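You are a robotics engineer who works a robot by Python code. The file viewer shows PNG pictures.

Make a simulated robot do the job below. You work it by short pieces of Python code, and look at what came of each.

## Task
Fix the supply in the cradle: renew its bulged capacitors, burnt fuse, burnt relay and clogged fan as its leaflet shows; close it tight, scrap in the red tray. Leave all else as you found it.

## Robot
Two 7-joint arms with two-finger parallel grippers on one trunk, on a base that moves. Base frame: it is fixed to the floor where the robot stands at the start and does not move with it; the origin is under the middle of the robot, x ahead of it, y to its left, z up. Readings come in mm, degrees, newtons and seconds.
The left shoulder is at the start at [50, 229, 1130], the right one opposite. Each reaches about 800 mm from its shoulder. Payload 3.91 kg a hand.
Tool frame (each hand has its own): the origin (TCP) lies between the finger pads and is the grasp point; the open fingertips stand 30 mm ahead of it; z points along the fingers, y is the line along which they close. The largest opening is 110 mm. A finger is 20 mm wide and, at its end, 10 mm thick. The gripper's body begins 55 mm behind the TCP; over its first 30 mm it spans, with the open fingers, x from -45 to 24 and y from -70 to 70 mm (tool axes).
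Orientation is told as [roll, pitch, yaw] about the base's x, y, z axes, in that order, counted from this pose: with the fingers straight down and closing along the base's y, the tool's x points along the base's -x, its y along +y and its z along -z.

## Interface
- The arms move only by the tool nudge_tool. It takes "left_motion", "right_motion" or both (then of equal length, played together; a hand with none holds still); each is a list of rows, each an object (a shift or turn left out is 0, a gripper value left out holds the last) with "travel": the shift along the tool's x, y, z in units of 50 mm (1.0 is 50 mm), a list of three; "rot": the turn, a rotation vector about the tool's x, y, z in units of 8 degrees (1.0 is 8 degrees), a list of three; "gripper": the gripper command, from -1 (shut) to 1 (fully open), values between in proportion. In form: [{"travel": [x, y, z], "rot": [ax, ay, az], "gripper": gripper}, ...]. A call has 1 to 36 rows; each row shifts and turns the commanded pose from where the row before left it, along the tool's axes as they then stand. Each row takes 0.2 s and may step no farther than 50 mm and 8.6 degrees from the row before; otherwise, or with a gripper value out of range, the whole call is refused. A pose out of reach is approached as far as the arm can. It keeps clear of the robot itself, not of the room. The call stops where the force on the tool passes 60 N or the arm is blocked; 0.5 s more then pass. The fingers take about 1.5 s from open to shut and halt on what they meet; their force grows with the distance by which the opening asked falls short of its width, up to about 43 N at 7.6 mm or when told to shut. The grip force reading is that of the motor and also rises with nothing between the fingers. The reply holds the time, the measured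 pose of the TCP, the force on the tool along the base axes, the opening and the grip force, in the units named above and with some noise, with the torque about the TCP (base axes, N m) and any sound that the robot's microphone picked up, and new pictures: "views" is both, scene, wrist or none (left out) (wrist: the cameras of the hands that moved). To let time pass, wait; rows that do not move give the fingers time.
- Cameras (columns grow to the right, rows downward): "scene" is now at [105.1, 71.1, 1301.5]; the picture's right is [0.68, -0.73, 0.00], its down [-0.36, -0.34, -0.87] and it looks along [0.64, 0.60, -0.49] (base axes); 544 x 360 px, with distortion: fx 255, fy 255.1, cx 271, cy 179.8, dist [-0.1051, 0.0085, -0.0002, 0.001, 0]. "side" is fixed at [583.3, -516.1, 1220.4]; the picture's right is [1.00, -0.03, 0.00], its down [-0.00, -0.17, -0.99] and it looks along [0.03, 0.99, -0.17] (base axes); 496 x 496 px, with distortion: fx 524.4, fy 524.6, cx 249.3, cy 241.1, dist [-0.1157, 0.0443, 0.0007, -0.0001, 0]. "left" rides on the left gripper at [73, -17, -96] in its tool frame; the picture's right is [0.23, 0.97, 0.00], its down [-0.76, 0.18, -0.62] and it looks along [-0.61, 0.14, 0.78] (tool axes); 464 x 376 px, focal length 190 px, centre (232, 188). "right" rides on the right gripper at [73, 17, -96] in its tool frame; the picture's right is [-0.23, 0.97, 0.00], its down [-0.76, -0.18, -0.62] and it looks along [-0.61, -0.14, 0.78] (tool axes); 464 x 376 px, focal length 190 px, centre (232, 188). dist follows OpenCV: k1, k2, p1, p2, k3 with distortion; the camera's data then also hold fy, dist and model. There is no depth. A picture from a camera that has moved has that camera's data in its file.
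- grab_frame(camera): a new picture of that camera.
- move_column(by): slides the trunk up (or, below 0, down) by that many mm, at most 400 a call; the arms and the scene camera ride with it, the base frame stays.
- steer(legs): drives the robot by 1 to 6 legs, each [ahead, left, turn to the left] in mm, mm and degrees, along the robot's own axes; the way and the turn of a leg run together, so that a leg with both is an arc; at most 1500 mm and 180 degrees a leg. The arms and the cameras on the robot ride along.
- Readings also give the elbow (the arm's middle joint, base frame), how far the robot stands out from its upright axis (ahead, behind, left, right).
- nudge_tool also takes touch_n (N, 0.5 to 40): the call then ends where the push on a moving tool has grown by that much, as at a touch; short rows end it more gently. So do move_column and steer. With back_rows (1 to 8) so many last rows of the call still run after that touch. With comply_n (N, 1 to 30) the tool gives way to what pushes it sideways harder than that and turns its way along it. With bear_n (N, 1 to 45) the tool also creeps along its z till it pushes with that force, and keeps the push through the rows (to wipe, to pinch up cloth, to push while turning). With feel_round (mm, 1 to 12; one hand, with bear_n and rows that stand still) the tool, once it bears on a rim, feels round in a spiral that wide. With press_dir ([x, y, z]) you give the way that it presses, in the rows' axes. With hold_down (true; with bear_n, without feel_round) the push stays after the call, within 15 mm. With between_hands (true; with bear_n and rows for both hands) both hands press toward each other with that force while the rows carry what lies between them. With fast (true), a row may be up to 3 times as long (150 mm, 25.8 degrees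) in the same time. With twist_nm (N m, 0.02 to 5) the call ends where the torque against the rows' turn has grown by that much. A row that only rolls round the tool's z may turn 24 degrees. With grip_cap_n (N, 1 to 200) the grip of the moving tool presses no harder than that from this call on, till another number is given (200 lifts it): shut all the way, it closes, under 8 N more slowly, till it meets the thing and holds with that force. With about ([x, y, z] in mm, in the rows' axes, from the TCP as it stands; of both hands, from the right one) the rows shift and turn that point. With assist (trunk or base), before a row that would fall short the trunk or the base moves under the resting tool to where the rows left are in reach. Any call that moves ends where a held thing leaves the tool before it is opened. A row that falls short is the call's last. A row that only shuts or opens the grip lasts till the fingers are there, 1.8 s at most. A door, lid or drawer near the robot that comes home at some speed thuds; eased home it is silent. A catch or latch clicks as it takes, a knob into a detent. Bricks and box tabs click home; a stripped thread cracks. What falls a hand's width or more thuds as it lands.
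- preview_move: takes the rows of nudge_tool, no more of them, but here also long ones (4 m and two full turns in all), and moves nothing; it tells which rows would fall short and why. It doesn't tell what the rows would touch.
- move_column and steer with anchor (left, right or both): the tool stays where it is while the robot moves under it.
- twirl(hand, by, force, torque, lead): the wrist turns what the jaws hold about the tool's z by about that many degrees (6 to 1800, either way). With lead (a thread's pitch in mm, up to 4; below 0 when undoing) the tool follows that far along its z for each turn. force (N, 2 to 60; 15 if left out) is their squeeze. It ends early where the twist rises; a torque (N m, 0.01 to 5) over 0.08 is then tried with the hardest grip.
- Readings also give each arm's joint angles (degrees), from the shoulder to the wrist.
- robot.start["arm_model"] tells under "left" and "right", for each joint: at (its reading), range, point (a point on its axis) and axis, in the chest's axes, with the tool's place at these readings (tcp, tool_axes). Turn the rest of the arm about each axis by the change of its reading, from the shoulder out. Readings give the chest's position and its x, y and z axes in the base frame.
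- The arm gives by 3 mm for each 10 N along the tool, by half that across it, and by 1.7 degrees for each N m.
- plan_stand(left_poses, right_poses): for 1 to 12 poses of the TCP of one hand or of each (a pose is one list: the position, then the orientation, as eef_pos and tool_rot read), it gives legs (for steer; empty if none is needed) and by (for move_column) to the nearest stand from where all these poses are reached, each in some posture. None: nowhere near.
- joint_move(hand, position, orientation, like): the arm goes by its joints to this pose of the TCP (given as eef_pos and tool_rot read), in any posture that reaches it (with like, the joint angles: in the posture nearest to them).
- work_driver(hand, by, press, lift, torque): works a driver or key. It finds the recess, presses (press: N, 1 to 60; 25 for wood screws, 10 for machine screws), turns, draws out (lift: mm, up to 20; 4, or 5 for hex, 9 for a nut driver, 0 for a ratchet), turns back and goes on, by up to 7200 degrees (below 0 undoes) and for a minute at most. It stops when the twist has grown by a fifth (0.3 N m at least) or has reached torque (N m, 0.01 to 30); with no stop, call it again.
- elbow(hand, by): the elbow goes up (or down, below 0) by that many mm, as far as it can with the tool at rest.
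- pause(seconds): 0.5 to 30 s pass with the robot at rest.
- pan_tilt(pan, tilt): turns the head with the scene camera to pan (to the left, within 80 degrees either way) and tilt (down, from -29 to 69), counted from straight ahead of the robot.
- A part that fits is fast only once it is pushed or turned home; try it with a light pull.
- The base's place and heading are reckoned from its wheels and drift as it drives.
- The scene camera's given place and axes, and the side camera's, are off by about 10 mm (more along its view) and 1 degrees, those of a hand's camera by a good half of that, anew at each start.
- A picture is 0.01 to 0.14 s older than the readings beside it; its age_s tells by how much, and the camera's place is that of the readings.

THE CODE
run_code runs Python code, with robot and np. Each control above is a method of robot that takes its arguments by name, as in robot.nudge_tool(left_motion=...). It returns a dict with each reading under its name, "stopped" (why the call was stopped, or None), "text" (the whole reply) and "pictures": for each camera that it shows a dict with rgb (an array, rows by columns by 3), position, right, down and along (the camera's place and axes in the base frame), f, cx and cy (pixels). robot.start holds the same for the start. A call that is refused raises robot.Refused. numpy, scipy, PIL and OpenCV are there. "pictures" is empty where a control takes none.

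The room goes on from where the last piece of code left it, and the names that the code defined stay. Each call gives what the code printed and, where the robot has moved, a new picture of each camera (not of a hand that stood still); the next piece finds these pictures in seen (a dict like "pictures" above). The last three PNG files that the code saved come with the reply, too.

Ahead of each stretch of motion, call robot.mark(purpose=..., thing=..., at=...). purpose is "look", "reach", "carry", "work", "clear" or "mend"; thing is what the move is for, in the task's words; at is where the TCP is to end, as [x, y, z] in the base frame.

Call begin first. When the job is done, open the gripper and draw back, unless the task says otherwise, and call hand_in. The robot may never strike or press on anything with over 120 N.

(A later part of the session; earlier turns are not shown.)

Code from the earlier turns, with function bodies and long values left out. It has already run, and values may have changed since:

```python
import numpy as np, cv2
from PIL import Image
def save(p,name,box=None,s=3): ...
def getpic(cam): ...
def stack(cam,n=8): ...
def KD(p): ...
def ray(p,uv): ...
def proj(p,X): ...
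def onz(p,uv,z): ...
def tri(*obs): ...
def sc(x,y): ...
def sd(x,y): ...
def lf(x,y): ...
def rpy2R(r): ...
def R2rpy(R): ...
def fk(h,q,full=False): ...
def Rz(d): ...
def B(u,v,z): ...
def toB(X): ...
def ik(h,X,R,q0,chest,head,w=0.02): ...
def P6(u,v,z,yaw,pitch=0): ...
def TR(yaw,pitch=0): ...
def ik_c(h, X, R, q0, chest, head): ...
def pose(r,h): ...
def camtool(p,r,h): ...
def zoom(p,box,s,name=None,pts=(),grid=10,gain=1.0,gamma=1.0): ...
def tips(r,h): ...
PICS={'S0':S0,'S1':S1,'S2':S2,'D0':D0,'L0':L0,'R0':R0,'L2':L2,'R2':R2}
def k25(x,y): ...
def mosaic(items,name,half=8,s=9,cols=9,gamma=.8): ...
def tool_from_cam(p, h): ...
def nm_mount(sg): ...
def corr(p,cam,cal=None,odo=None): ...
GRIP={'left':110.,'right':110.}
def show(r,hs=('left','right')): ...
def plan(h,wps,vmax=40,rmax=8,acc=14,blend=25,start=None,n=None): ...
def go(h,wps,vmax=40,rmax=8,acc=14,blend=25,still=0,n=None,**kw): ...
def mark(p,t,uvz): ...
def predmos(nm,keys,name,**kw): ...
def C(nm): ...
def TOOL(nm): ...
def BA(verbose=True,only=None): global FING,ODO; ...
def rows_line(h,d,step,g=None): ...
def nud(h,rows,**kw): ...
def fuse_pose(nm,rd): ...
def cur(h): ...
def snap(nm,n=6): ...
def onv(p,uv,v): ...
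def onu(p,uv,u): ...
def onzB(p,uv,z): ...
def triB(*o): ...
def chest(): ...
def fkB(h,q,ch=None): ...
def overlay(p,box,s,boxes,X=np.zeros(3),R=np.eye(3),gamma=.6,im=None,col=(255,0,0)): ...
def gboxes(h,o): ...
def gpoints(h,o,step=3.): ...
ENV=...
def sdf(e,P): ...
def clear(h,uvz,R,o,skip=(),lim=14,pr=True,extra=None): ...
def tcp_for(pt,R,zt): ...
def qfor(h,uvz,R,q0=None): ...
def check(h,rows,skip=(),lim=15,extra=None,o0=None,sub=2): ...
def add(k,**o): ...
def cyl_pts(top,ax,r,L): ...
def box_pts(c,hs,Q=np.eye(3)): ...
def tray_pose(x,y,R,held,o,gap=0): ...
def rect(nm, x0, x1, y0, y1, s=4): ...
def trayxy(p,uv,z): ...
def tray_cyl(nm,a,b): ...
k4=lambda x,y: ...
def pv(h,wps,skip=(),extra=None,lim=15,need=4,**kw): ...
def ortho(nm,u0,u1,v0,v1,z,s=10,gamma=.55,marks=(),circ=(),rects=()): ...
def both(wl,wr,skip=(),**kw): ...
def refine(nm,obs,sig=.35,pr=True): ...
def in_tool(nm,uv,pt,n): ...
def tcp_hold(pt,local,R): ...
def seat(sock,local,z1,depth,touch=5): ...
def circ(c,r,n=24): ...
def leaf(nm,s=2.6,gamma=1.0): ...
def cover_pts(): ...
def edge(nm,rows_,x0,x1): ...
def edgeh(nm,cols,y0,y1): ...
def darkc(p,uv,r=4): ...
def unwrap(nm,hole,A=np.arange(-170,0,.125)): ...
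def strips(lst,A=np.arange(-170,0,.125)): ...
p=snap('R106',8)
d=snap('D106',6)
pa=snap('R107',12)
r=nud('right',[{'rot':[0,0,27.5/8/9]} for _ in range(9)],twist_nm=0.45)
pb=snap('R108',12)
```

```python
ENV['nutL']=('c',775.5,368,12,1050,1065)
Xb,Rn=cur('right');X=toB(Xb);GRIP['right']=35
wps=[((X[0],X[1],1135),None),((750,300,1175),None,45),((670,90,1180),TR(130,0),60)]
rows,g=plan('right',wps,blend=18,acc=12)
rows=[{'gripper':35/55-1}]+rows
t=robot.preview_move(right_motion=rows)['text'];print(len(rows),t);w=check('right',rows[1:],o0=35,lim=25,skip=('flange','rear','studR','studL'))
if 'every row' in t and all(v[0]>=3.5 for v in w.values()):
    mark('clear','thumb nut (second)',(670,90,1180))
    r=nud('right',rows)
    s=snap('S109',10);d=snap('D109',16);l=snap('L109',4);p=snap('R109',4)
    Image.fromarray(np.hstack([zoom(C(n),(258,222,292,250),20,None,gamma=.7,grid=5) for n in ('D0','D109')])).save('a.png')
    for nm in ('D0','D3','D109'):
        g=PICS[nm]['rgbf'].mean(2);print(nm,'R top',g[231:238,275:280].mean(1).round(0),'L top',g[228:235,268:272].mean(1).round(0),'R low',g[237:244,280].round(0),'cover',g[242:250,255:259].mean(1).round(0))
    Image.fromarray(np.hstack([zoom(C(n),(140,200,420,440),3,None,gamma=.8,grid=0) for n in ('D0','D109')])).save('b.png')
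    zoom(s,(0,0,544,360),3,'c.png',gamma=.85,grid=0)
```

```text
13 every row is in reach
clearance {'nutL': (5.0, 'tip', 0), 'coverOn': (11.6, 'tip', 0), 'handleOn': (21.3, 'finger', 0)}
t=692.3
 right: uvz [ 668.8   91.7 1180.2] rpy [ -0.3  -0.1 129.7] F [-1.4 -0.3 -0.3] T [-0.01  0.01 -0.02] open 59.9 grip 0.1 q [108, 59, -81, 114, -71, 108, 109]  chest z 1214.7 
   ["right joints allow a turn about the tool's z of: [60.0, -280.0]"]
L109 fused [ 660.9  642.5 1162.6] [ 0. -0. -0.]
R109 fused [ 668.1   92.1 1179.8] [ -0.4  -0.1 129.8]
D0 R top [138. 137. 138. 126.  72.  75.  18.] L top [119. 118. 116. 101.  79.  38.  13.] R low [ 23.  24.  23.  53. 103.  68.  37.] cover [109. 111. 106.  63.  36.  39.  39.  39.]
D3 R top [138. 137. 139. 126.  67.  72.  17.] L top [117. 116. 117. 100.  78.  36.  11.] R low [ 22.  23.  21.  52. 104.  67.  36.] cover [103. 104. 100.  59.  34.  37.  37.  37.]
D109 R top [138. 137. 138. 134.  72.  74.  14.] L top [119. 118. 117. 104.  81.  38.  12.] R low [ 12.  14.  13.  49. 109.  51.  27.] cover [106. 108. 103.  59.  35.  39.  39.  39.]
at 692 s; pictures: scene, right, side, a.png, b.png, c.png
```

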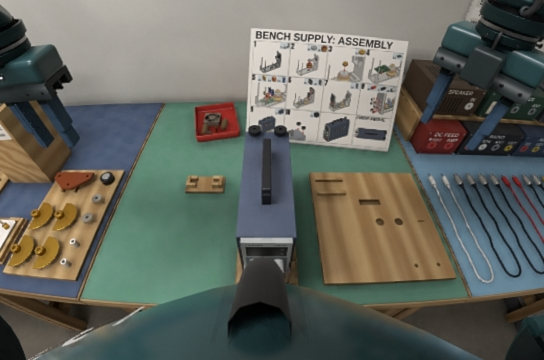

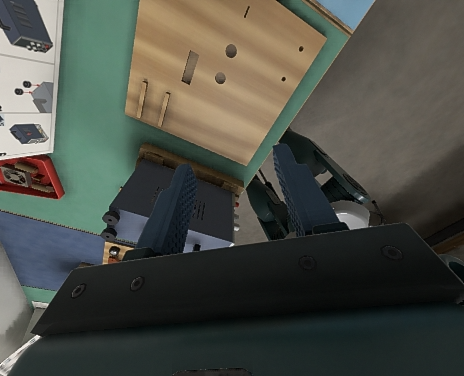

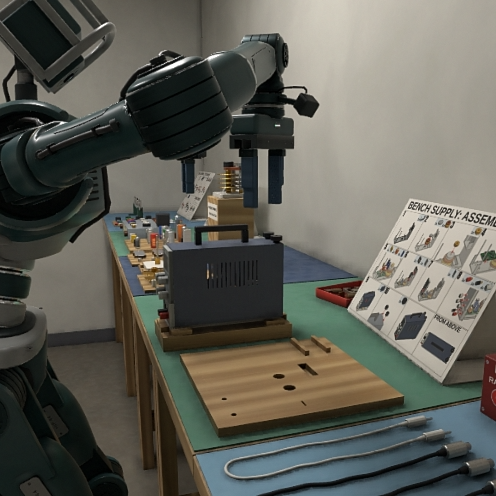

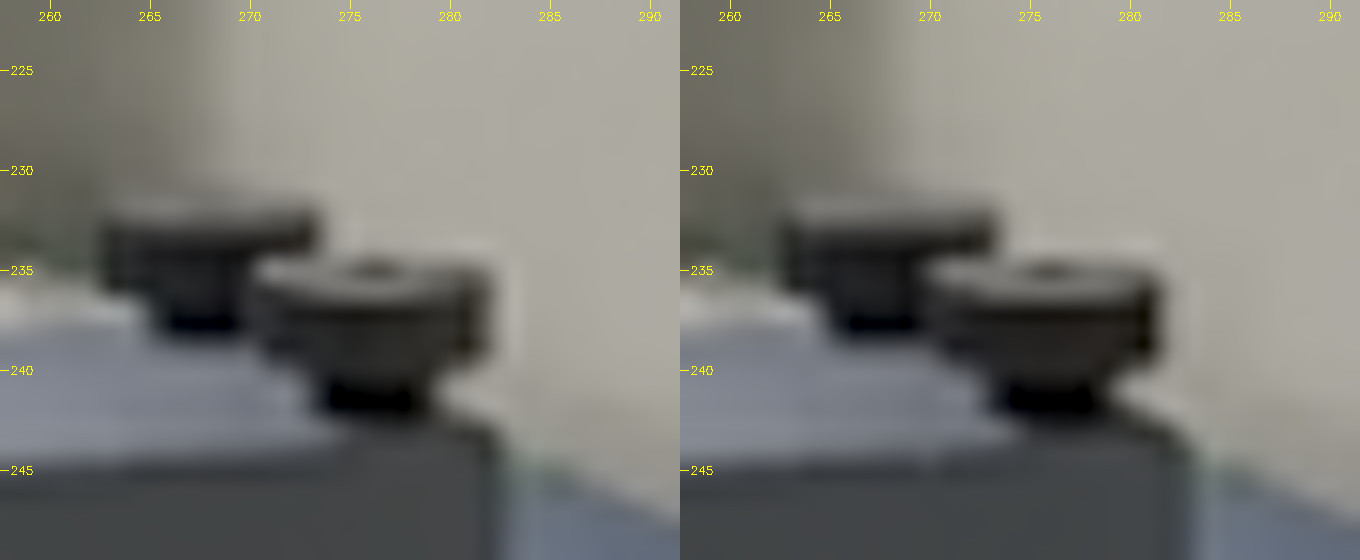

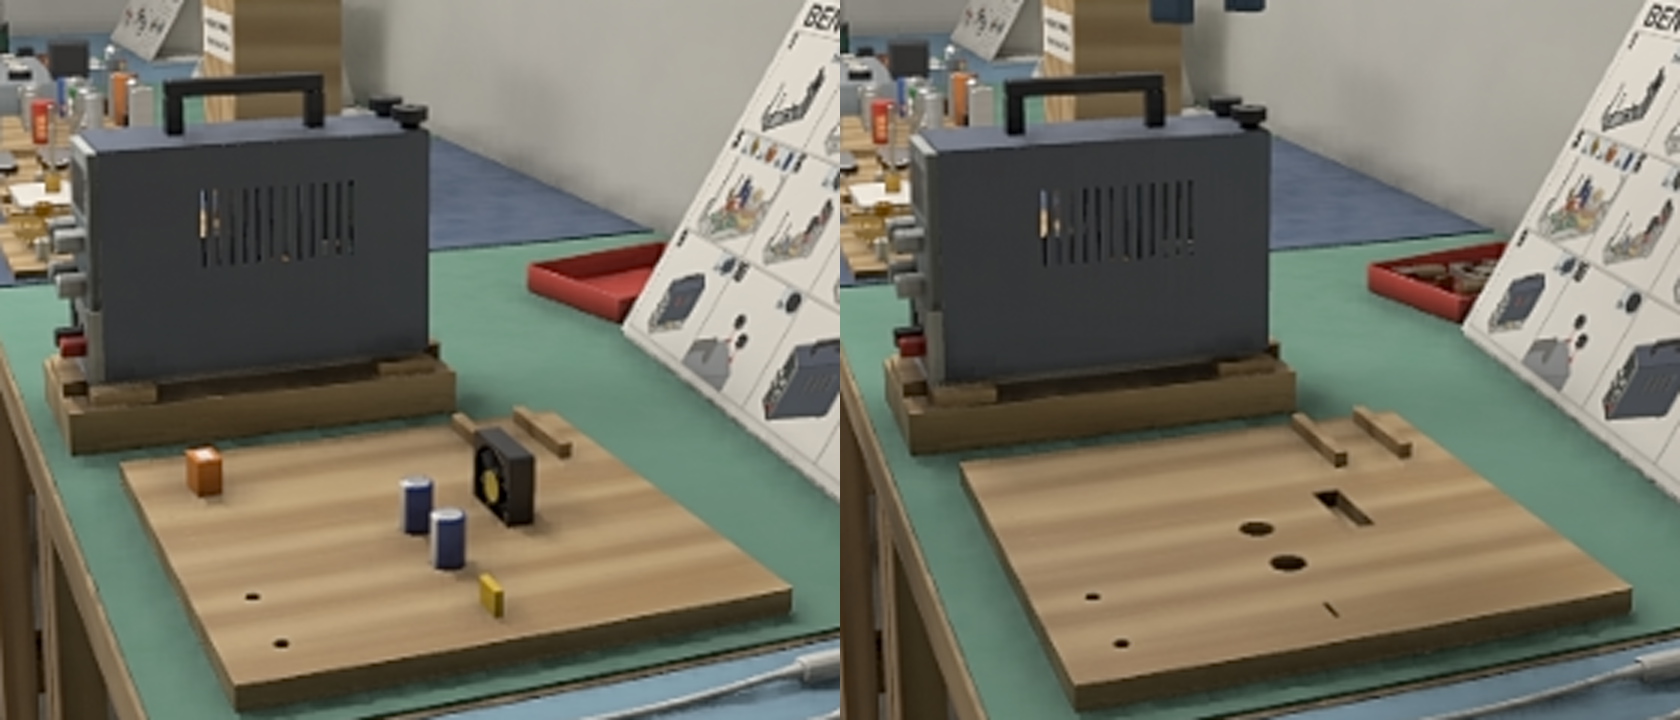

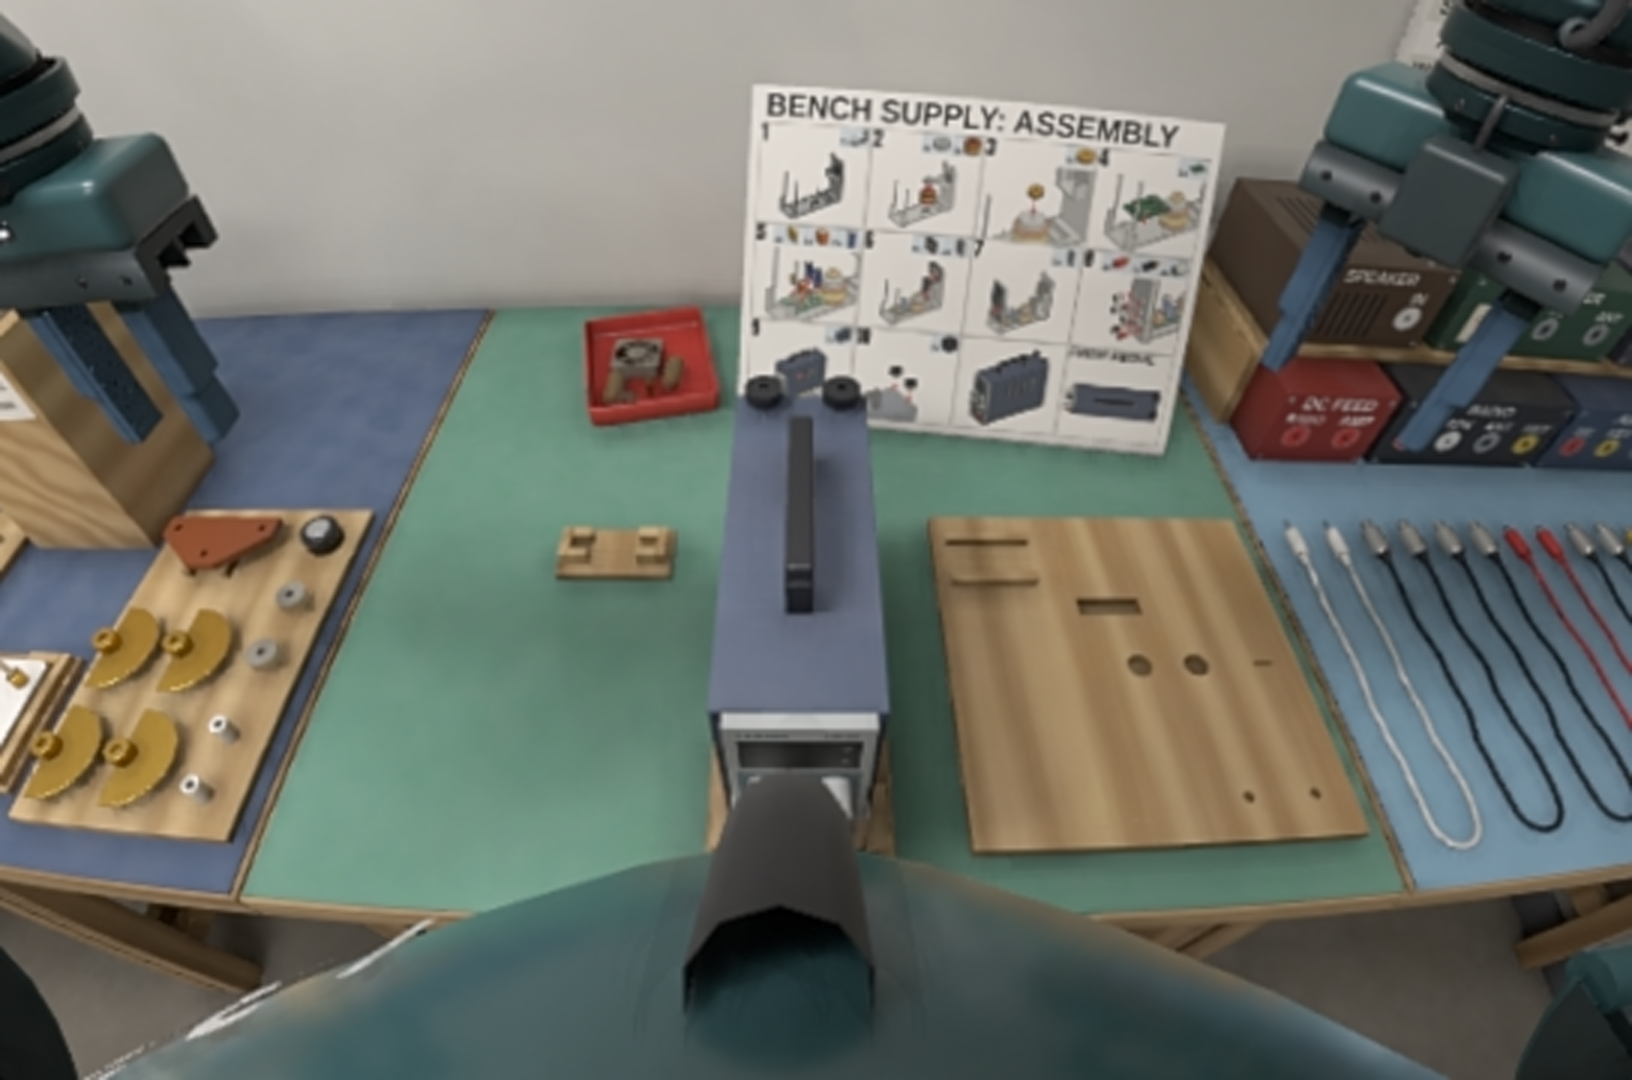

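Request:
hand_in()

```text
Handed in.
```

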